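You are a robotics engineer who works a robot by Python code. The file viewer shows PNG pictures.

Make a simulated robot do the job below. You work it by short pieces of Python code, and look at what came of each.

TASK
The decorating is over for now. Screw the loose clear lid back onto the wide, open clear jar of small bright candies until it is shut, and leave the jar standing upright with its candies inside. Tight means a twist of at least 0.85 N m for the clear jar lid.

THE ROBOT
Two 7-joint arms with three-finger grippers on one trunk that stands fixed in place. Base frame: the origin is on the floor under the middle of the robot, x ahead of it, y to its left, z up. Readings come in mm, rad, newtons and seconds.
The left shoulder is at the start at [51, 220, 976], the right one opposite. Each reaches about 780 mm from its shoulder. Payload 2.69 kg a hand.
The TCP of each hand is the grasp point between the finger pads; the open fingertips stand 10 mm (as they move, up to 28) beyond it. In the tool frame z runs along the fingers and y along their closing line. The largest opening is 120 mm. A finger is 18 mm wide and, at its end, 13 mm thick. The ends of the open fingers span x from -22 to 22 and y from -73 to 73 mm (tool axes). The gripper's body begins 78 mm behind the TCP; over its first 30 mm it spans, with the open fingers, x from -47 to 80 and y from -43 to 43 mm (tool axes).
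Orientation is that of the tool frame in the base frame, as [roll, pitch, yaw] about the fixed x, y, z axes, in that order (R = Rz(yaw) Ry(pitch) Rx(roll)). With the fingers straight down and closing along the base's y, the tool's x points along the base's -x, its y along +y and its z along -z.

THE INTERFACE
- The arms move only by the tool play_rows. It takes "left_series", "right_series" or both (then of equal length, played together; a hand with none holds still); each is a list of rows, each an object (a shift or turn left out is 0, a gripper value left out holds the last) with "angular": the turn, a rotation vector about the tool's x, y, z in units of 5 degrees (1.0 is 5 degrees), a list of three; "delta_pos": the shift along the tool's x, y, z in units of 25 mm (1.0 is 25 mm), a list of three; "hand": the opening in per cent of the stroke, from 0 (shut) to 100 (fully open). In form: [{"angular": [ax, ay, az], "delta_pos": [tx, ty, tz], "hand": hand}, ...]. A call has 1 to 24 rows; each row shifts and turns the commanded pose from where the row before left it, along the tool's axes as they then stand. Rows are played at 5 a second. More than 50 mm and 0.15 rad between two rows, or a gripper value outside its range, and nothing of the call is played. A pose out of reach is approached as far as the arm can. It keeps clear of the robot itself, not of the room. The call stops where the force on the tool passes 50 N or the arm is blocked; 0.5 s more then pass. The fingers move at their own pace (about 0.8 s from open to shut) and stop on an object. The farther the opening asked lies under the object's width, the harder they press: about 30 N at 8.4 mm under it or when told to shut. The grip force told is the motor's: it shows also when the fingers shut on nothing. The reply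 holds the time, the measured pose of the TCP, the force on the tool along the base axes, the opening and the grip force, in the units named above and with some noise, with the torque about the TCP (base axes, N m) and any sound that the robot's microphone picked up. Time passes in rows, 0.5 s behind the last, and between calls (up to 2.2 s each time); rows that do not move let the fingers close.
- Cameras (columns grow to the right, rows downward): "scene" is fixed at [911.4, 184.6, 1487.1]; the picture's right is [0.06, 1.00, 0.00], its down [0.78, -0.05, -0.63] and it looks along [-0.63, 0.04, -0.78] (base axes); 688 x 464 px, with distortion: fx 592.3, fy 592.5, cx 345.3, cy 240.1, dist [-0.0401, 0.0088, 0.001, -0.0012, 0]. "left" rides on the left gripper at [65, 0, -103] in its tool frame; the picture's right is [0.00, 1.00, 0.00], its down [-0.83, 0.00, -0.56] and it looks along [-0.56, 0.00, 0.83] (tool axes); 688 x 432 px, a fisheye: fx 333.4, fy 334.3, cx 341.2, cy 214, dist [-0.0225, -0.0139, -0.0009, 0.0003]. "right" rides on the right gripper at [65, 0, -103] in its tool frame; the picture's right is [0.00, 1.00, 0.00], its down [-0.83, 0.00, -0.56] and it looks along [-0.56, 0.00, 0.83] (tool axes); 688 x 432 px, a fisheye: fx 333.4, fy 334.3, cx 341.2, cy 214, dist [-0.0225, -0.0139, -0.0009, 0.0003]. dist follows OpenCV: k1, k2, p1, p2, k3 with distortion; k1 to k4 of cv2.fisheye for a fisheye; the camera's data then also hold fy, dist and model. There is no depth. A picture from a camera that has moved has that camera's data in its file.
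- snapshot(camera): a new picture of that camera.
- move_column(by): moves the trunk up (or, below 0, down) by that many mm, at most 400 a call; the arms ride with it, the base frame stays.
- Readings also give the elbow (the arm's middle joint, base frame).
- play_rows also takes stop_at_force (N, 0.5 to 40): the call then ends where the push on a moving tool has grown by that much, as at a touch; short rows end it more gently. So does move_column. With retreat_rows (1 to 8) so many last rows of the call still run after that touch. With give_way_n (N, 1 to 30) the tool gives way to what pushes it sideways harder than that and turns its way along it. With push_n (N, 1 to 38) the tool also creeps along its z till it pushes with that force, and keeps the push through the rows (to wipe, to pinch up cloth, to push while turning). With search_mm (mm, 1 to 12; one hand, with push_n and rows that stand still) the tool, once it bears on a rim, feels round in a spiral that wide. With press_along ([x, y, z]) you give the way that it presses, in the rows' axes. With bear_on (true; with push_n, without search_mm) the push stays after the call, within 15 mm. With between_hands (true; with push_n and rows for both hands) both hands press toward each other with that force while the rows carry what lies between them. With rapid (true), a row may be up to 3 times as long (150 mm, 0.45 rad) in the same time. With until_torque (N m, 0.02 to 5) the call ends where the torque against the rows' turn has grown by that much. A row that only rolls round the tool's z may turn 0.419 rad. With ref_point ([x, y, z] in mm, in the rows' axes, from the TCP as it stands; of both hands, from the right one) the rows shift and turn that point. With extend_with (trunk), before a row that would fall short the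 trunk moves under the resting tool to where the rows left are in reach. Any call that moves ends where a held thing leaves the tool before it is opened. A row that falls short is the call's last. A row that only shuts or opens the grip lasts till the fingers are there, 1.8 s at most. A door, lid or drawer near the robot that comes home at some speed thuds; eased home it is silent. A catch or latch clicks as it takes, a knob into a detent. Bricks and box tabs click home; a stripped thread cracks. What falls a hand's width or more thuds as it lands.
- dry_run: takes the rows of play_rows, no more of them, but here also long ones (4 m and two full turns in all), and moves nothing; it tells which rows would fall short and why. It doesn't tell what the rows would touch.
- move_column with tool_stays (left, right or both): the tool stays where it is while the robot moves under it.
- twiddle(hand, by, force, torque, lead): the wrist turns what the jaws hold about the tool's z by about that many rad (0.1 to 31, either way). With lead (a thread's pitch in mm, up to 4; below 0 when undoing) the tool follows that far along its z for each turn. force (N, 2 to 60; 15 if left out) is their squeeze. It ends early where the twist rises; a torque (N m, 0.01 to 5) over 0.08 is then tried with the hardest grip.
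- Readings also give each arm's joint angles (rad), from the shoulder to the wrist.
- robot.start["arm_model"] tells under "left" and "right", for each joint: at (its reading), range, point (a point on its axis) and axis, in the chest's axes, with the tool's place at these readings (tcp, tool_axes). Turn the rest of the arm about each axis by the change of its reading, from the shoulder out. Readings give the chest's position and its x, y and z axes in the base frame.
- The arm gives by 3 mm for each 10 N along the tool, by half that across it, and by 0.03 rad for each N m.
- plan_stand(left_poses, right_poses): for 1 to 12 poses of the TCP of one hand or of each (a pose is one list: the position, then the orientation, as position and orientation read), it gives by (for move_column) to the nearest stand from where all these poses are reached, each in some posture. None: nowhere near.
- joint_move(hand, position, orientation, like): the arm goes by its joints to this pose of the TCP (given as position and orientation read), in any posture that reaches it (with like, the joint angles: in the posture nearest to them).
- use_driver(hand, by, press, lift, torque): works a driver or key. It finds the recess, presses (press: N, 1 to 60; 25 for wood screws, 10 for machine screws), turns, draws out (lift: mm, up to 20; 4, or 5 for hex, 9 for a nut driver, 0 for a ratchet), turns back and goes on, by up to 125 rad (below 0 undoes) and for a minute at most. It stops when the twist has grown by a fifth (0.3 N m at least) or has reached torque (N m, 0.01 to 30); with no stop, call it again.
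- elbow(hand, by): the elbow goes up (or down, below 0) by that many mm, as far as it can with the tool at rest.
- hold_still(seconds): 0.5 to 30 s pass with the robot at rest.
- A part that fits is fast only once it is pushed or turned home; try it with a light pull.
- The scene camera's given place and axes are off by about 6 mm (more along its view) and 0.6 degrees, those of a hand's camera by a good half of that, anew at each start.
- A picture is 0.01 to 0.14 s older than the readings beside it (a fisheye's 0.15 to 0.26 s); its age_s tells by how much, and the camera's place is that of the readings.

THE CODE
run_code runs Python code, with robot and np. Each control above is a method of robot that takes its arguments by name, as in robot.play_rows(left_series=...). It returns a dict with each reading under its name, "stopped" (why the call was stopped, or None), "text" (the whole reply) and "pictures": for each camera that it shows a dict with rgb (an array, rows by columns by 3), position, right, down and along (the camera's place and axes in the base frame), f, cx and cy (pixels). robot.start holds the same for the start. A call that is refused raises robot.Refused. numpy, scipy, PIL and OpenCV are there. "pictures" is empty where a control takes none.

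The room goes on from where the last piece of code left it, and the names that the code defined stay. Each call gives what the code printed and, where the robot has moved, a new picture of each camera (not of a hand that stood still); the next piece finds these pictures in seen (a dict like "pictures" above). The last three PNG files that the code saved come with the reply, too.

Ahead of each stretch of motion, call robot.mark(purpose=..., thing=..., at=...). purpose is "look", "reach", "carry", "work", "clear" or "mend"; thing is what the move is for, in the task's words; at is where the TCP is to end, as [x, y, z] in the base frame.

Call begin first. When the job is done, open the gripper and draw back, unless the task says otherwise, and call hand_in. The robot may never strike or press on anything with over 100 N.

Request:
begin()

```text
The code runs in /workdir/runs/start0.
time_s: 0.0
left_position: [343.4, 400.9, 1051.3]
left_orientation: [3.141, 0.001, 3.139]
left_contact_force: [0.0, -0.3, 0.1]
left_torque: [0.0, -0.01, 0.0]
left_gripper_width: 119.8
left_finger_force: 0.1
left_joint angles: [2.96, -0.279, -1.37, 1.473, 0.689, -1.745, -1.182]
left_elbow: [227.1, 165.0, 1206.5]
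right_position: [341.0, 36.9, 1019.7]
right_orientation: [3.141, 0.001, -3.141]
right_contact_force: [-0.4, -0.8, 0.8]
right_torque: [-0.02, 0.01, -0.01]
right_gripper_width: 120.1
right_finger_force: 0.0
right_joint angles: [2.752, 0.079, 1.585, 1.379, 2.278, 1.759, -1.766]
right_elbow: [268.0, -214.8, 1168.6]
trunk travel left (down, up): [-347.0, 90.0]
chest position: [34.7, 1.0, 985.3]
chest axes: [[0.8985, -0.0002, -0.4389], [0.0002, 1.0, 0.0], [0.4389, -0.0001, 0.8985]]
at 0 s; pictures: scene, right, left
```

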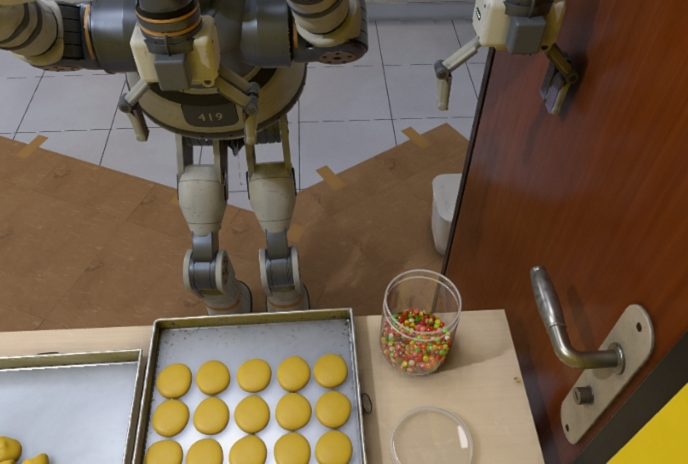

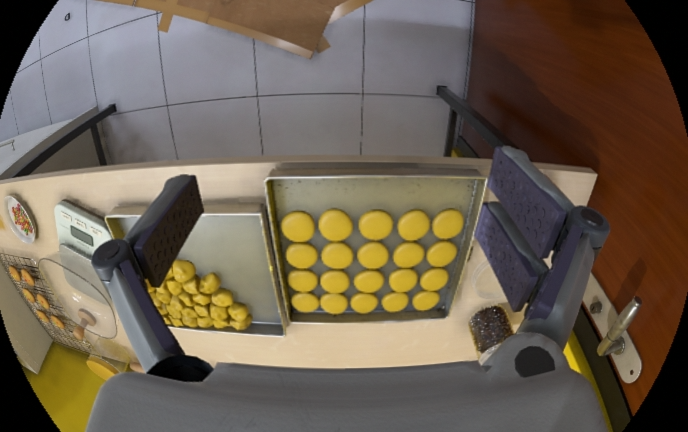

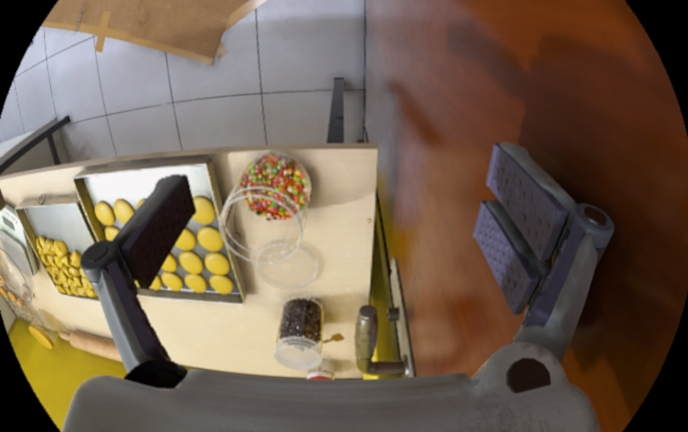

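```python
import numpy as np, cv2, json
from PIL import Image
S=robot.start
print(S.keys())
for k,p in S['pictures'].items():
    print(k,{a:(b if a!='rgb' else b.shape) for a,b in p.items()})
print(json.dumps(S['arm_model'],default=lambda o:o.tolist()))
def crop(p,box,s,name):
    im=Image.fromarray(p['rgb']).crop(box)
    im=im.resize((im.width*s,im.height*s),Image.BICUBIC); im.save(name)
P0=S['pictures']
crop(P0['scene'],(340,250,540,464),5,'a.png')
crop(P0['left'],(200,130,400,390),4,'b.png')
crop(P0['right'],(420,130,660,400),4,'c.png')
```

```text
dict_keys(['stopped', 'text', 'time_s', 'left_position', 'left_orientation', 'left_contact_force', 'left_torque', 'left_gripper_width', 'left_finger_force', 'left_joint angles', 'left_elbow', 'right_position', 'right_orientation', 'right_contact_force', 'right_torque', 'right_gripper_width', 'right_finger_force', 'right_joint angles', 'right_elbow', 'trunk travel left (down, up)', 'chest position', 'chest axes', 'pictures', 'arm_model'])
scene {'position': array([ 911.4,  184.6, 1487.1]), 'right': array([0.0624, 0.9981, 0.    ]), 'down': array([ 0.7763, -0.0485, -0.6285]), 'along': array([-0.6273,  0.0392, -0.7778]), 'f': 592.3, 'cx': 345.3, 'cy': 240.1, 'fy': 592.5, 'dist': array([-0.0401,  0.0088,  0.001 , -0.0012,  0.    ]), 'model': 'radial', 'age_s': 0.096, 'rgb': (464, 688, 3)}
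right {'position': array([ 275.2,   36.1, 1123.3]), 'right': array([-5.2e-03,  1.0e+00, -1.0e-04]), 'down': array([0.831 , 0.0044, 0.5562]), 'along': array([ 0.5562,  0.0028, -0.831 ]), 'f': 333.4, 'cx': 341.2, 'cy': 214.0, 'fy': 334.3, 'dist': array([-0.0225, -0.0139, -0.0009,  0.0003]), 'model': 'fisheye', 'age_s': 0.217, 'rgb': (432, 688, 3)}
left {'position': array([ 277. ,  400.1, 1155. ]), 'right': array([0.0064, 1.    , 0.0017]), 'down': array([ 0.8315, -0.0062,  0.5554]), 'along': array([ 0.5554, -0.0022, -0.8315]), 'f': 333.4, 'cx': 341.2, 'cy': 214.0, 'fy': 334.3, 'dist': array([-0.0225, -0.0139, -0.0009,  0.0003]), 'model': 'fisheye', 'age_s': 0.171, 'rgb': (432, 688, 3)}
{"left": {"at": [2.96008, -0.27873, -1.37026, 1.47253, 0.68923, -1.74481, -1.18106], "range": [[-1.15192, 2.96706], [-0.40143, 2.56563], [-2.56563, 2.56563], [0.03491, 2.51327], [-2.86234, 2.86234], [-2.00713, 2.00713], [-3.00197, 3.00197]], "point": [[20.0, 154.2, 0.0], [20.0, 220.2, 0.0], [35.2, 196.2, 82.6], [77.5, 166.8, 281.9], [104.1, 234.7, 335.5], [151.7, 401.2, 394.1], [175.9, 401.2, 344.7]], "axis": [[0.0, -1.0, 0.0], [-0.9836, 0.0, 0.1805], [-0.1736, 0.2751, -0.9456], [-0.954, 0.1915, 0.2308], [-0.2604, -0.9106, -0.3208], [0.8308, -0.3807, 0.4061], [-0.4394, -0.0007, 0.8983]], "slides": [false, false, false, false, false, false, false], "tcp": [248.5, 401.3, 196.1], "tool_axes": [[-0.8983, 0.0007, -0.4394], [0.0004, 1.0, 0.0009], [0.4394, 0.0007, -0.8983]]}, "right": {"at": [2.75186, 0.07802, 1.58493, 1.37846, 2.27696, 1.75999, -1.76575], "range": [[-1.15192, 2.96706], [-0.40143, 2.56563], [-2.56563, 2.56563], [0.03491, 2.51327], [-2.86234, 2.86234], [-2.00713, 2.00713], [-3.00197, 3.00197]], "point": [[20.0, -154.2, 0.0], [20.0, -220.2, 0.0], [53.1, -227.0, 80.6], [130.8, -214.7,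 270.7], [148.8, -139.4, 317.7], [165.0, 36.7, 363.8], [189.2, 36.7, 314.4]], "axis": [[0.0, -1.0, 0.0], [0.925, 0.0, -0.38], [0.3788, -0.078, 0.9222], [-0.9253, -0.0142, 0.3789], [0.0886, 0.9636, 0.2524], [-0.881, 0.194, -0.4315], [0.4398, -0.0004, -0.8981]], "slides": [false, false, false, false, false, false, false], "tcp": [262.0, 36.6, 165.9], "tool_axes": [[-0.8981, 0.0003, -0.4398], [0.0004, 1.0, -0.0003], [0.4398, -0.0004, -0.8981]]}}
at 0 s; pictures: a.png, b.png, c.png
```

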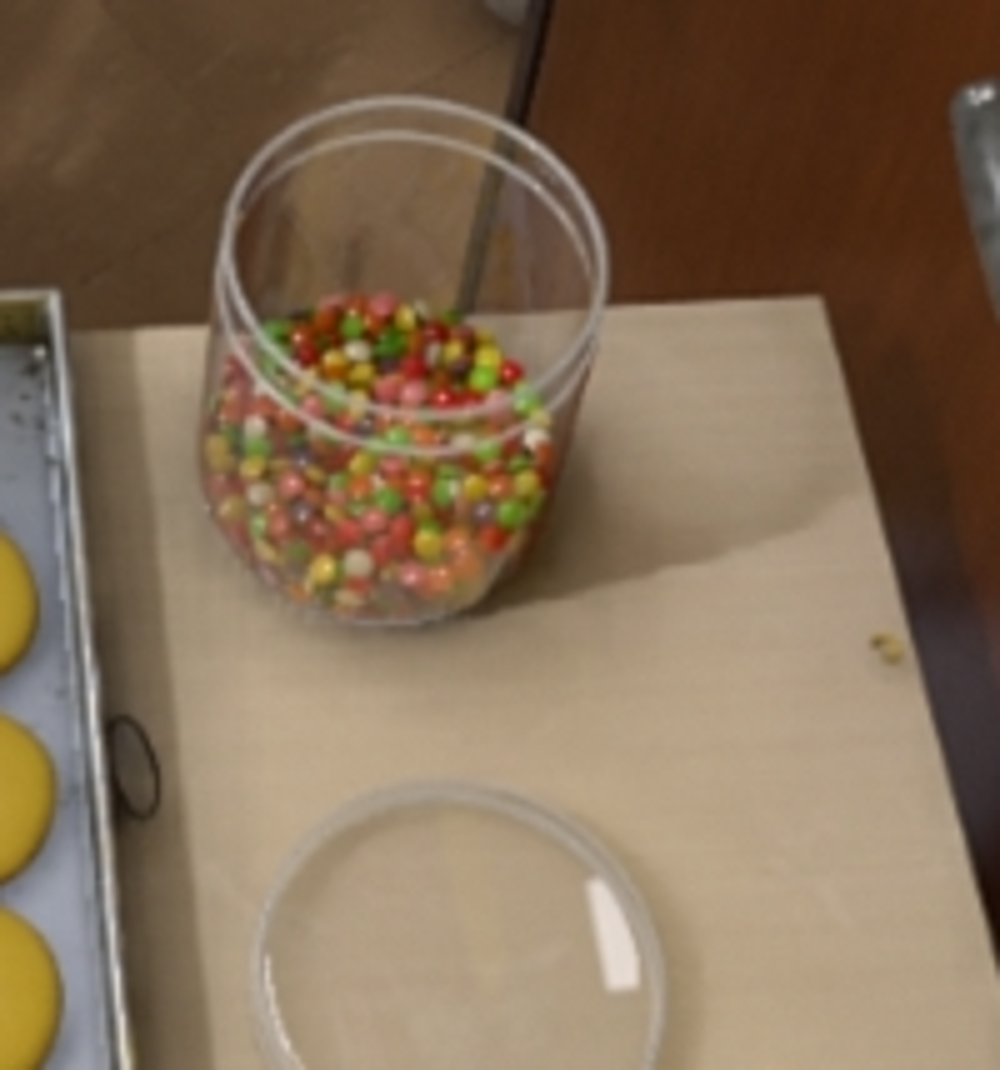

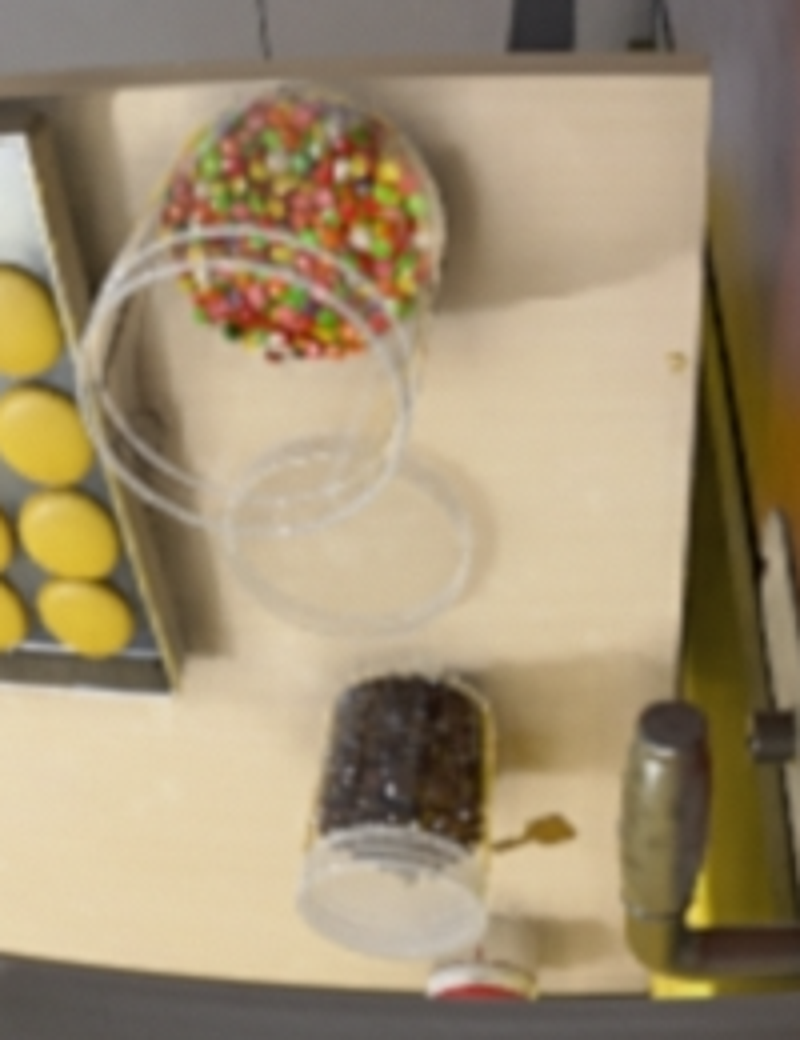

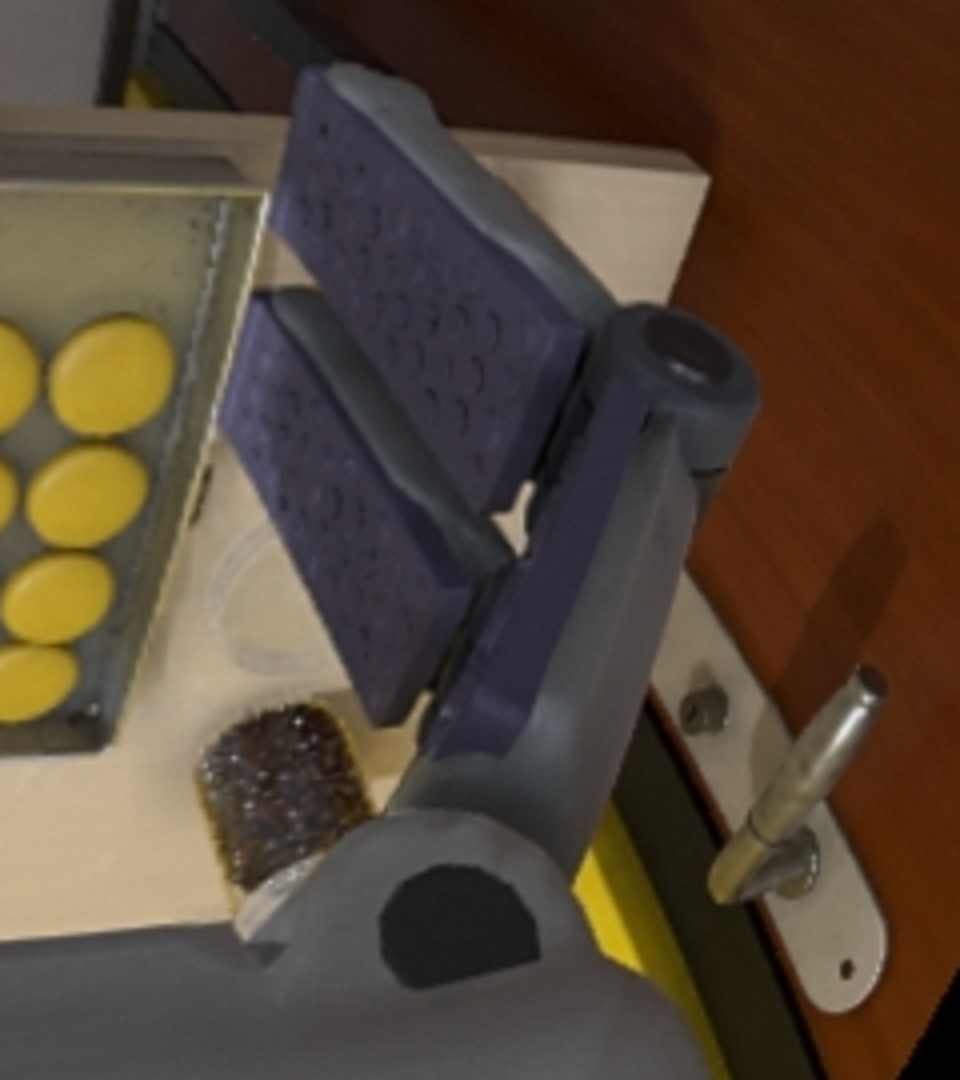

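```python
from scipy.optimize import least_squares
from scipy.spatial.transform import Rotation as Rot
def KD(p): return np.array([[p['f'],0,p['cx']],[0,p['fy'],p['cy']],[0,0,1.]]),np.array(p['dist'],float)
def Rc(p):
    M=np.array([p['right'],p['down'],p['along']],float); u,s,v=np.linalg.svd(M); return u@v
def ray(p,uv):
    K,D=KD(p); uv=np.array(uv,float).reshape(-1,1,2)
    n=(cv2.fisheye.undistortPoints(uv,K,D) if p['model']=='fisheye' else cv2.undistortPoints(uv,K,D)).reshape(-1,2)
    d=np.c_[n,np.ones(len(n))]@Rc(p); return d/np.linalg.norm(d,axis=1,keepdims=True)
def proj(p,X):
    K,D=KD(p); X=(np.array(X,float).reshape(-1,3)-p['position'])@Rc(p).T
    if p['model']=='fisheye':
        r=np.hypot(X[:,0],X[:,1]); th=np.arctan2(r,X[:,2]); td=th*(1+D[0]*th**2+D[1]*th**4+D[2]*th**6+D[3]*th**8)
        return np.c_[K[0,0]*X[:,0]/r*td+K[0,2],K[1,1]*X[:,1]/r*td+K[1,2]]
    return cv2.projectPoints(X.reshape(-1,1,3),np.zeros(3),np.zeros(3),K,D)[0].reshape(-1,2)
def tri(obs):
    A=np.zeros((3,3));b=np.zeros(3);L=[]
    for p,uv in obs:
        d=ray(p,uv)[0];M=np.eye(3)-np.outer(d,d);A+=M;b+=M@p['position'];L.append((M,p['position']))
    X=np.linalg.solve(A,b); return X.round(1),[round(float(np.linalg.norm(M@(X-c))),1) for M,c in L]
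def onz(p,uv,z):
    d=ray(p,uv); return (p['position']+d*((z-p['position'][2])/d[:,2:3])).round(1)
sc,lf,rt=P0['scene'],P0['left'],P0['right']
def A(x,y): return (340+(x+.5)/5-.5,250+(y+.5)/5-.5)
def B(x,y): return (200+(x+.5)/4-.5,130+(y+.5)/4-.5)
def C(x,y): return (420+(x+.5)/4-.5,130+(y+.5)/4-.5)
print('corner',tri([(sc,A(821,296)),(lf,B(710,74)),(rt,C(710,177))]))
print('crumb',tri([(sc,A(886,648)),(lf,B(677,361))]))
print('handle tip',tri([(sc,(537,269)),(lf,B(672,722)),(rt,C(868,685))]))
print('lock',tri([(sc,(577,396)),(lf,B(752,735)),(rt,C(692,715))]))
print('tray corner',tri([(sc,A(55,293)),(lf,B(30,135)),(rt,C(268,192))]))
print('cookie',tri([(sc,(331,369)),(lf,(204,209)),(rt,(448,223))]))
for c in ['scene','left']:
    ims=[robot.snapshot(camera=c)['pictures'][c] for i in range(6)]
    p=dict(ims[0]);p['rgb']=np.mean([i['rgb'] for i in ims],0).astype(np.uint8)
    print([i['position'] for i in ims])
    globals()['avg_'+c]=p
crop(avg_scene,(360,255,490,464),6,'a.png')
crop(avg_left,(210,140,340,300),7,'b.png')
crop(avg_scene,(0,0,688,464),2,'c.png')
```

```text
corner (array([450.7, 450.6, 739.3]), [3.0, 3.1, 3.8])
crumb (array([566.8, 441.7, 738. ]), [0.6, 0.6])
handle tip (array([529.2, 426.2, 946.5]), [1.5, 1.8, 1.9])
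lock (array([644.9, 465.6, 857.6]), [2.0, 2.0, 3.1])
tray corner (array([454.5, 220.7, 768.5]), [2.1, 3.0, 2.5])
cookie (array([539.1, 188.4, 749. ]), [1.2, 2.0, 1.7])
[array([ 911.4,  184.6, 1487.1]), array([ 911.4,  184.6, 1487.1]), array([ 911.4,  184.6, 1487.1]), array([ 911.4,  184.6, 1487.1]), array([ 911.4,  184.6, 1487.1]), array([ 911.4,  184.6, 1487.1])]
[array([ 277. ,  400.1, 1155. ]), array([ 277. ,  400.1, 1155. ]), array([ 277. ,  400.1, 1155. ]), array([ 277. ,  400.1, 1155. ]), array([ 277. ,  400.1, 1155. ]), array([ 277. ,  400.1, 1155. ])]
at 0 s; pictures: a.png, b.png, c.png
```

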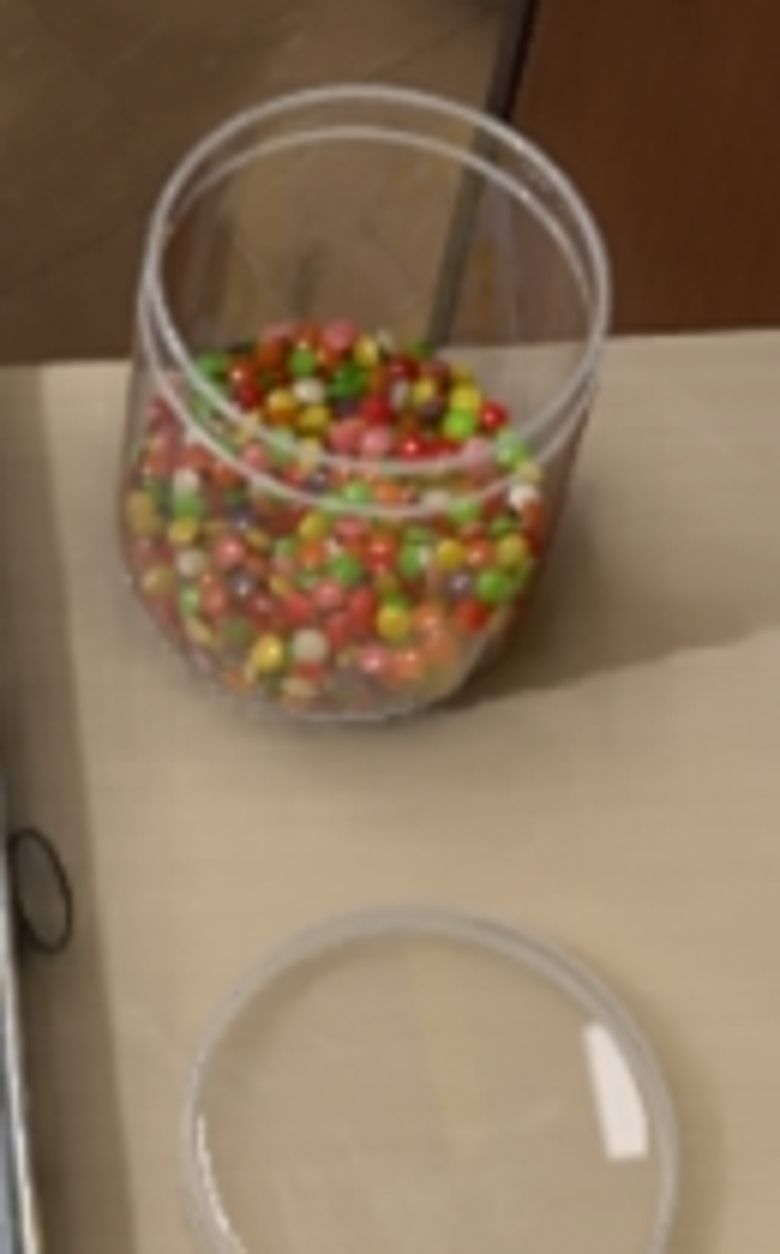

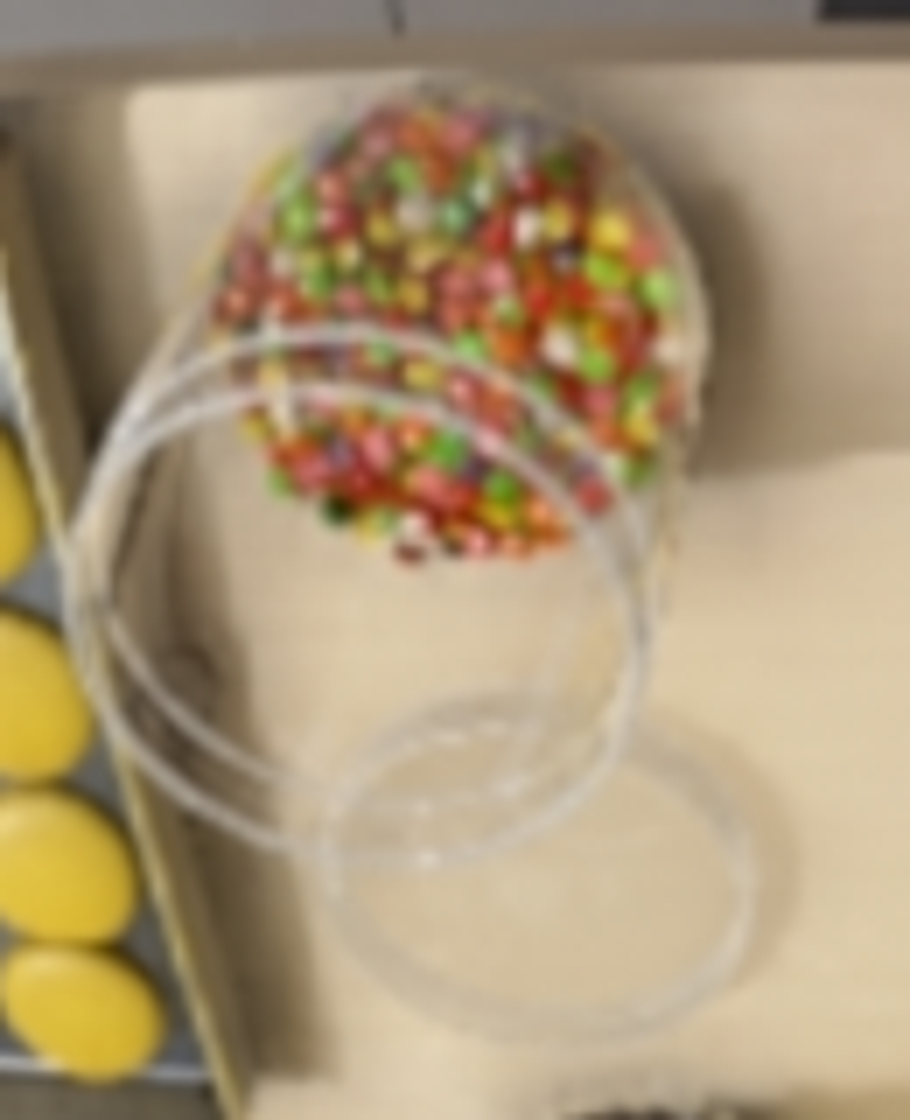

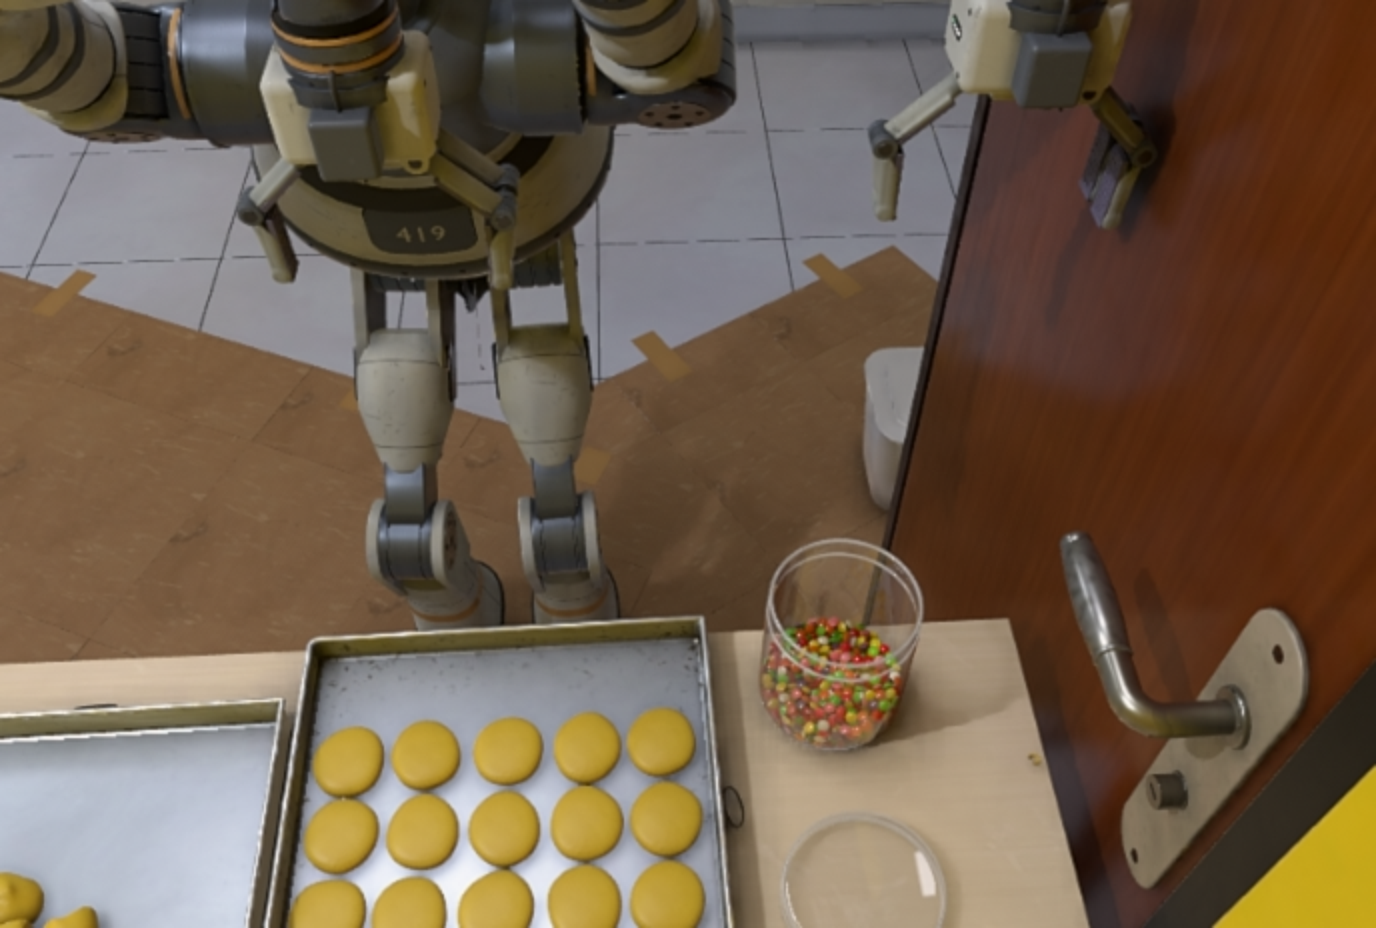

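```python
def U(pts,o,s): return (np.array(pts,float)+.5)/s-.5+np.array(o)
su=U([(365,92),(250,118),(180,185),(153,265),(175,355),(250,435),(390,468),(500,447),(575,380),(603,285),(575,195),(480,118)],(360,255),6)
sl=U([(360,133),(260,153),(185,210),(147,310),(175,410),(260,483),(390,514),(500,493),(570,425),(530,197),(450,148)],(360,255),6)
lu=U([(310,388),(200,402),(125,445),(75,550),(85,680),(150,778),(270,843),(430,858),(540,820),(620,740),(635,640),(580,520),(490,440),(400,402)],(210,140),7)
ll=U([(340,333),(220,360),(140,410),(100,590),(160,700),(270,780),(420,807),(520,790),(630,530),(530,400),(430,347)],(210,140),7)
def onz_(p,uv,z):
    d=ray(p,uv); return (p['position']+d*((z-p['position'][2])/d[:,2:3]))
def fitc(obs,x0):
    def f(x): return np.concatenate([np.linalg.norm(onz_(p,uv,x[2])[:,:2]-x[:2],axis=1)-x[3] for p,uv in obs])
    r=least_squares(f,x0); return r.x.round(1),np.std(r.fun).round(2)
def fitz(p,uv,z):
    X=onz_(p,uv,z)[:,:2]; r=least_squares(lambda x:np.linalg.norm(X-x[:2],axis=1)-x[2],[*X.mean(0),50]); return r.x.round(1),np.std(r.fun).round(2)
print(fitc([(sc,su),(lf,lu)],[500,300,850,50]),fitc([(sc,sl),(lf,ll)],[500,300,850,50]))
for z in (850,860,870): print(z,fitz(sc,su,z),fitz(lf,lu,z))
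sd=U([(420,905),(310,928),(230,1000),(190,1090),(185,1170),(210,1250),(665,1240),(680,1160),(665,1075),(600,975),(510,920)],(360,255),6)
ld=U([(500,692),(400,720),(335,790),(325,870),(370,965),(470,1025),(580,1043),(690,1010),(750,930),(755,850),(710,770),(620,712)],(210,140),7)
print(fitc([(sc,sd),(lf,ld)],[650,300,750,50]))
for z in (738,746,754): print(z,fitz(sc,sd,z),fitz(lf,ld,z))
print('door?',tri([(sc,(639,327)),(rt,(635,375))]),tri([(sc,(567,428)),(lf,(394,268))]))
print('handle bend',tri([(sc,(568,355)),(rt,C(725,885)),(lf,B(655,950))]))
print('dark jar lid',[onz(lf,B(393,895),z) for z in (820,840,860)],onz(lf,B(410,675),738),onz(rt,C(270,710),738))
print('tray far corner',tri([(lf,B(175,690)),(rt,C(108,752))]))
```

```text
(array([503.1, 306. , 852.8,  48.4]), np.float64(2.14)) (array([503.8, 306.7, 836.4,  49.1]), np.float64(1.86))
850 (array([502.4, 309.2,  48. ]), np.float64(0.65)) (array([504.4, 302.5,  49.3]), np.float64(0.66))
860 (array([508.8, 307.2,  47.3]), np.float64(0.64)) (array([496.9, 305.7,  47.7]), np.float64(0.64))
870 (array([515.2, 305.3,  46.5]), np.float64(0.63)) (array([489.5, 308.9,  46.1]), np.float64(0.62))
(array([652.2, 308.6, 746.9,  53.8]), np.float64(2.22))
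738 (array([648.7, 311.7,  52.8]), np.float64(0.76)) (array([659.8, 304.8,  56.2]), np.float64(1.54))
746 (array([651.5, 310.3,  52.3]), np.float64(0.75)) (array([652.4, 306.6,  55.2]), np.float64(1.51))
754 (array([654.3, 308.9,  51.7]), np.float64(0.74)) (array([645.1, 308.5,  54.1]), np.float64(1.48))
door? (array([ 642.9,  482. , 1011.2]), [6.5, 6.5]) (array([647.3, 483.8, 759.4]), [0.9, 0.9])
handle bend (array([639. , 427.9, 948.2]), [2.0, 2.5, 2.9])
dark jar lid [array([[809.8, 317. , 820. ]]), array([[778. , 321.9, 840. ]]), array([[746.2, 326.9, 860. ]])] [[744.3 324.7 738. ]] [[749.1 322.6 738. ]]
tray far corner (array([722.1, 222. , 774.1]), [2.0, 2.0])
at 0 s; pictures: none, as the robot has not moved
```

```python
def Rdown(yaw):  # fingers down, turned ccw (from above) by yaw deg from the start
    return Rot.from_euler('z',yaw,degrees=True).as_matrix()@np.diag([-1.,1,-1])
def Rside(yaw,pitch=0,up=False):
    R=Rot.from_euler('z',yaw,degrees=True).as_matrix()@Rot.from_euler('y',-90+pitch,degrees=True).as_matrix()@np.diag([-1.,1,-1])
    return R@np.diag([-1.,-1,1]) if up else R
def rpy(R): return Rot.from_matrix(R).as_euler('xyz').tolist()
def pose(p,R): return [float(v) for v in p]+rpy(R)
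def ps(**k):
    try:
        r=robot.plan_stand(**k); return r['text']
    except robot.Refused as e: return 'REF '+str(e)
print(ps(left_poses=[pose((652,308,757),Rdown(0))]))
print(ps(left_poses=[pose((652,308,757),Rdown(90)),pose((652,308,830),Rdown(90)),pose((620,308,890),Rdown(90)),pose((503,306,890),Rdown(150))]))
for yaw in (0,10,20,30,40):
    print(yaw,ps(right_poses=[pose((500,304,792),Rside(yaw))]))
print(ps(left_poses=[pose((652,308,757),Rdown(90)),pose((652,308,830),Rdown(90)),pose((503,306,890),Rdown(150))],right_poses=[pose((500,304,792),Rside(30))]))
```

```text
by: None
by: None
code4:16: UserWarning: Gimbal lock detected. Setting third angle to zero since it is not possible to uniquely determine all angles.
  print(yaw,ps(right_poses=[pose((500,304,792),Rside(yaw))]))
0 by: None
10 by: None
20 by: None
30 by: None
40 by: -200.0
code4:17: UserWarning: Gimbal lock detected. Setting third angle to zero since it is not possible to uniquely determine all angles.
  print(ps(left_poses=[pose((652,308,757),Rdown(90)),pose((652,308,830),Rdown(90)),pose((503,306,890),Rdown(150))],right_poses=[pose((500,304,792),Rside(30))]))
by: None
at 0 s; pictures: scene
```

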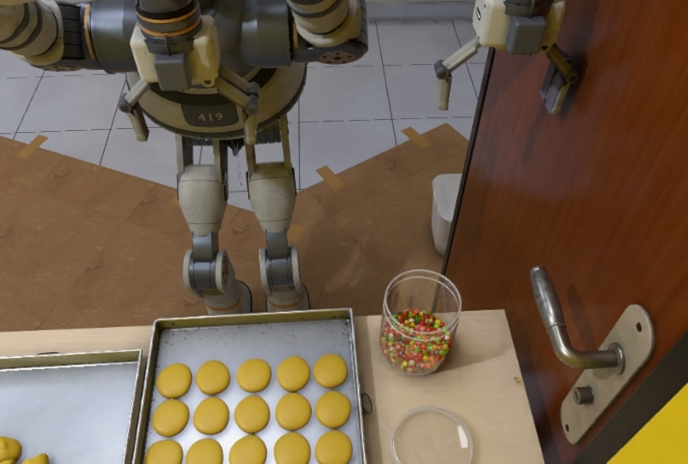

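```python
import warnings; warnings.filterwarnings('ignore')
def Rtilt(t,az=8,yaw=8):
    ax=np.array([np.sin(np.radians(az)),-np.cos(np.radians(az)),0])
    return Rot.from_rotvec(ax*np.radians(t)).as_matrix()@Rdown(yaw)
print(Rtilt(10)[:,2])
for t in (4,6,8,10,12,14,16,18,20,25):
    print(t,ps(left_poses=[pose((650,308,760),Rtilt(t))]))
for yaw in (30,35,40,45,50,60):
    print(yaw,[ps(right_poses=[pose((500,303,795),Rside(yaw,p))]) for p in (1,8,15,25)])
print('left jar top',[ps(left_poses=[pose((503,306,z),Rdown(0))]) for z in (855,890)])
print('right jar top',[ps(right_poses=[pose((503,306,z),Rdown(0))]) for z in (855,890)])
print('left jar side',[ps(left_poses=[pose((503,306,795),Rside(y,1))]) for y in (0,20)])
def rows_to(p0,R0,p1,R1,n=1,hand=None):
    rv=Rot.from_matrix(R0.T@R1).as_rotvec()/n; out=[];R=R0
    for i in range(n):
        d=R.T@((np.array(p1,float)-p0)/n)
        out.append({'angular':(np.degrees(rv)/5).tolist(),'delta_pos':(d/25).tolist()}); R=R@Rot.from_rotvec(rv).as_matrix()
    return out
def PR(r,h): return np.array(r[h+'_position'],float),Rot.from_euler('xyz',r[h+'_orientation']).as_matrix()
pl,Rl=PR(S,'left');pr,Rr=PR(S,'right')
r=robot.dry_run(left_series=rows_to(pl,Rl,(650,308,760),Rtilt(8),8));print(r)
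r=robot.dry_run(right_series=rows_to(pr,Rr,(500,303,795),Rside(45,1),8));print(r)
```

```text
[ 0.17195825  0.02416716 -0.98480775]
4 by: None
6 by: None
8 by: None
10 by: None
12 by: None
14 by: None
16 by: None
18 by: -100.0
20 by: -100.0
25 by: -100.0
30 ['by: -100.0', 'by: None', 'by: None', 'by: None']
35 ['by: -200.0', 'by: -200.0', 'by: -200.0', 'by: 0.0']
40 ['by: -200.0', 'by: -200.0', 'by: -200.0', 'by: None']
45 ['by: -200.0', 'by: -200.0', 'by: -200.0', 'by: -100.0']
50 ['by: -200.0', 'by: -200.0', 'by: -200.0', 'by: -100.0']
60 ['by: -200.0', 'by: -200.0', 'by: -200.0', 'by: -100.0']
left jar top ['by: 0.0', 'by: 0.0']
right jar top ['by: None', 'by: None']
left jar side ['by: 0.0', 'by: 0.0']
{'stopped': None, 'text': 'left hand would fall short: row 8 (row 8: the arm is stretched; short by 18.0 mm and 0.0 rad; no clear posture reaches the last pose from here; it does with the tool turned by [0.035, -0.262, 0.0] rad about the base axes; with extend_with the robot looks for a place from which the rows are in reach)', 'left hand would fall short': 'row 8 (row 8: the arm is stretched; short by 18.0 mm and 0.0 rad; no clear posture reaches the last pose from here; it does with the tool turned by [0.035, -0.262, 0.0] rad about the base axes; with extend_with the robot looks for a place from which the rows are in reach)', 'pictures': {}}
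{'stopped': None, 'text': 'every row is in reach', 'every row is in reach': '', 'pictures': {}}
at 0 s; pictures: scene
```

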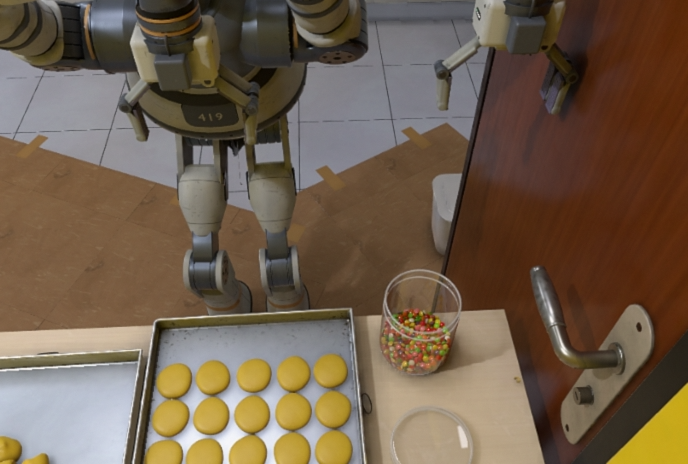

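```python
def dr(**k):
    try: return robot.dry_run(**k)['text']
    except robot.Refused as e: return 'REF '+str(e)
for t in (0,10,12,13,14,16,18):
    print(t,dr(left_series=rows_to(pl,Rl,(648,308,760),Rtilt(t),8))[:260])
for yaw in (10,20,25,30,35,40):
  for up in (False,True):
    print(yaw,up,dr(right_series=rows_to(pr,Rr,(500,304,795),Rside(yaw,1,up),10))[:330])
for x in (560,570,580,590,600,610): print(x,ps(left_poses=[pose((x,308,760),Rdown(8))]))
```

```text
0 left hand would fall short: row 7, 8 (row 7: the arm is stretched; short by 6.0 mm and 0.0 rad; no clear posture reaches the last pose from here; it does with the tool turned by [0.07, -0.524, 0.0] rad about the base axes; with extend_with the robot looks for 
10 left hand would fall short: row 8 (row 8: the arm is stretched; short by 3.0 mm and 0.0 rad; another posture of the arm reaches the last pose; with extend_with the robot looks for a place from which the rows are in reach)
12 every row is in reach
13 every row is in reach
14 every row is in reach
16 every row is in reach
18 every row is in reach
10 False right hand would fall short: row 6, 7, 8, 9, 10 (row 6: the arm would meet the robot's body; short by 8.0 mm and 0.035 rad; no clear posture reaches the last pose from here; it does with the tool turned by [0.017, 0.0, 0.524] rad about the base axes; with extend_with the robot looks for a place from which the rows are in reach)
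10 True right hand would fall short: row 10 (row 10: joint 2 at its end (1 is at the shoulder); short by 41.0 mm and 0.314 rad; no clear posture reaches the last pose from here; it does with the tool turned by [0.017, 0.0, 0.524] rad about the base axes; with extend_with the robot looks for a place from which the rows are in reach)
20 False right hand would fall short: row 7, 9, 10 (row 7: the arm would meet the robot's body; short by 24.0 mm and 0.105 rad; no clear posture reaches the last pose from here; it does with the tool turned by [0.0, 0.0, 0.262] rad about the base axes; with extend_with the robot looks for a place from which the rows are in reach)
20 True right hand would fall short: row 10 (row 10: joint 2 at its end (1 is at the shoulder); short by 23.0 mm and 0.157 rad; no clear posture reaches the last pose from here; it does with the tool turned by [0.0, 0.0, 0.262] rad about the base axes; with extend_with the robot looks for a place from which the rows are in reach)
25 False right hand would fall short: row 7, 10 (row 7: the arm would meet the robot's body; short by 9.0 mm and 0.035 rad; no clear posture reaches the last pose from here; it does with the tool turned by [-0.07, 0.175, 0.192] rad about the base axes; with extend_with the robot looks for a place from which the rows are in reach)
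25 True right hand would fall short: row 10 (row 10: joint 2 at its end (1 is at the shoulder); short by 13.0 mm and 0.087 rad; no clear posture reaches the last pose from here; it does with the tool turned by [0.0, 0.0, 0.262] rad about the base axes; with extend_with the robot looks for a place from which the rows are in reach)
30 False right hand would fall short: row 9, 10 (row 9: the arm would meet the robot's body; short by 19.0 mm and 0.07 rad; the last pose is in reach with the trunk moved by -100.0 mm; with extend_with the robot looks for a place from which the rows are in reach)
30 True right hand would fall short: row 10 (row 10: joint 2 at its end (1 is at the shoulder); short by 5.0 mm and 0.035 rad; the last pose is in reach with the trunk moved by -100.0 mm; with extend_with the robot looks for a place from which the rows are in reach)
35 False every row is in reach
35 True every row is in reach
40 False every row is in reach
40 True right hand would fall short: row 10 (row 10: the arm would meet the robot's body; short by 7.0 mm and 0.052 rad; another posture of the arm reaches the last pose; with extend_with the robot looks for a place from which the rows are in reach)
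560 by: -100.0
570 by: -100.0
580 by: -100.0
590 by: None
600 by: None
610 by: None
at 0 s; pictures: scene
```

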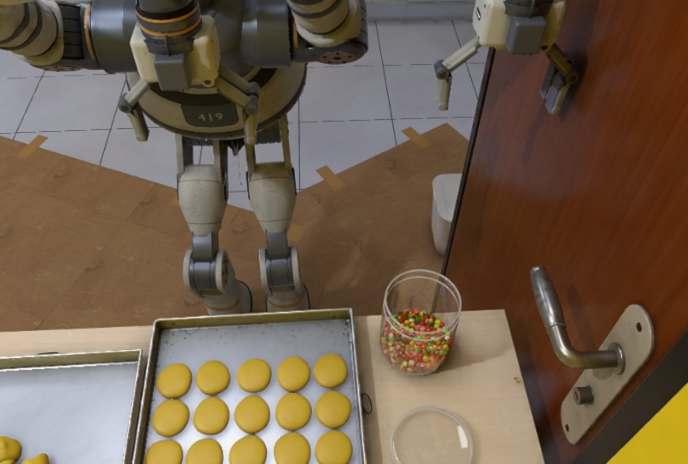

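```python
for z in (660,760,860):
    print(z,[(x,ps(left_poses=[pose((x,308,z),Rdown(8))])[4:]) for x in range(510,640,10)])
print(560,[(x,ps(left_poses=[pose((x,308,560),Rdown(8))])[4:]) for x in range(560,700,10)])
```

```text
660 [(510, '-100.0'), (520, '-200.0'), (530, '-200.0'), (540, '-200.0'), (550, '-200.0'), (560, '-200.0'), (570, '-200.0'), (580, '-200.0'), (590, '-200.0'), (600, '-200.0'), (610, 'None'), (620, 'None'), (630, 'None')]
760 [(510, '-100.0'), (520, '-100.0'), (530, '-100.0'), (540, '-100.0'), (550, '-100.0'), (560, '-100.0'), (570, '-100.0'), (580, '-100.0'), (590, 'None'), (600, 'None'), (610, 'None'), (620, 'None'), (630, 'None')]
860 [(510, '0.0'), (520, '0.0'), (530, '0.0'), (540, '0.0'), (550, '0.0'), (560, '0.0'), (570, 'None'), (580, 'None'), (590, 'None'), (600, 'None'), (610, 'None'), (620, 'None'), (630, 'None')]
560 [(560, '-300.0'), (570, '-300.0'), (580, '-300.0'), (590, '-300.0'), (600, '-300.0'), (610, '-300.0'), (620, '-300.0'), (630, '-300.0'), (640, 'None'), (650, 'None'), (660, 'None'), (670, 'None'), (680, 'None'), (690, 'None')]
at 0 s; pictures: scene
```

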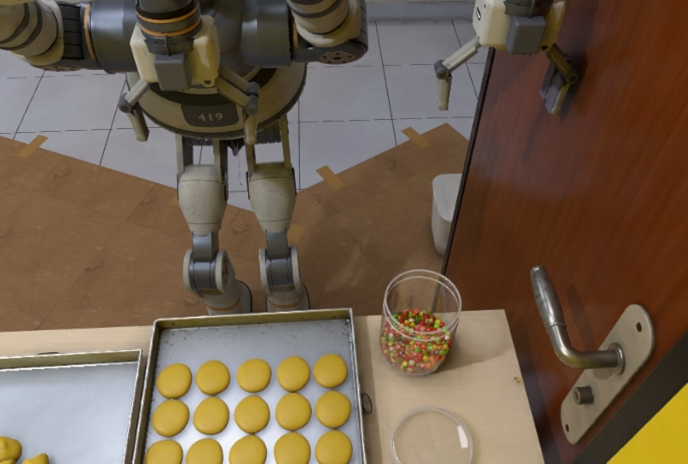

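```python
from PIL import ImageDraw
def overlay(p,box,s,name,polys):
    im=Image.fromarray(p['rgb']).crop(box); im=im.resize((im.width*s,im.height*s),Image.BICUBIC); d=ImageDraw.Draw(im)
    for X,c in polys:
        uv=(proj(p,X)-np.array(box[:2])+.5)*s-.5
        d.line([tuple(q) for q in uv],fill=c,width=1)
    im.save(name)
def rect(p,R,x0,x1,y0,y1,z): return p+np.array([[x0,y0,z],[x1,y0,z],[x1,y1,z],[x0,y1,z],[x0,y0,z]])@R.T
overlay(avg_scene,(100,0,290,160),6,'a.png',[(rect(pr,Rr,-47,80,-43,43,-78),'red'),(rect(pr,Rr,-30,30,-36,36,-78),'cyan'),(rect(pr,Rr,-22,22,-73,73,10),'lime')])
overlay(avg_scene,(420,0,600,130),6,'b.png',[(rect(pl,Rl,-47,80,-43,43,-78),'red'),(rect(pl,Rl,-30,30,-36,36,-78),'cyan'),(rect(pl,Rl,-22,22,-73,73,10),'lime')])
def chain(p,R,wps):
    out=[]
    for q,Q,n in wps:
        out+=rows_to(p,R,q,Q,n); p,R=np.array(q,float),Q
    return out
def Rz(a): return Rot.from_euler('z',a,degrees=True).as_matrix()
for az in (8,0,-10,-20):
    RG=Rtilt(13.5,az,az+180)
    w=[((480,315,1000),Rtilt(7,az,90),3),((632,306,830),RG,3),((648,308,760),RG,1),((630,306,885),RG,1),((500,306,885),RG,2),((500,306,860),RG,1)]
    w+=[((500,306,860),Rz(-a)@RG,1) for a in range(30,361,30)]
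    print(az,dr(left_series=chain(pl,Rl,w))[:300])
for yaw in (35,40,45,50):
  for up in (False,True):
    R=Rside(yaw,3,up); g=np.array([503,306,805])-5*R[:,2]
    print(yaw,up,dr(right_series=chain(pr,Rr,[(g-75*R[:,2]+[0,0,15],R,12),(g,R,4)]))[:230])
```

```text
8 left hand would fall short: row 3, 10 (row 3: the arm would meet the robot's body; short by 42.0 mm and 0.401 rad; another posture of the arm reaches the last pose; with extend_with the robot looks for a place from which the rows are in reach)
0 left hand would fall short: row 3, 10 (row 3: the arm would meet the robot's body; short by 27.0 mm and 0.262 rad; another posture of the arm reaches the last pose; with extend_with the robot looks for a place from which the rows are in reach)
-10 left hand would fall short: row 10 (row 10: the arm would meet the robot's body; short by 52.0 mm and 0.0 rad; another posture of the arm reaches the last pose; with extend_with the robot looks for a place from which the rows are in reach)
-20 left hand would fall short: row 10 (row 10: the arm would meet the robot's body; short by 39.0 mm and 0.0 rad; another posture of the arm reaches the last pose; with extend_with the robot looks for a place from which the rows are in reach)
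35 False every row is in reach
35 True every row is in reach
40 False every row is in reach
40 True every row is in reach
45 False every row is in reach
45 True every row is in reach
50 False every row is in reach
50 True every row is in reach
at 0 s; pictures: scene, a.png, b.png
```

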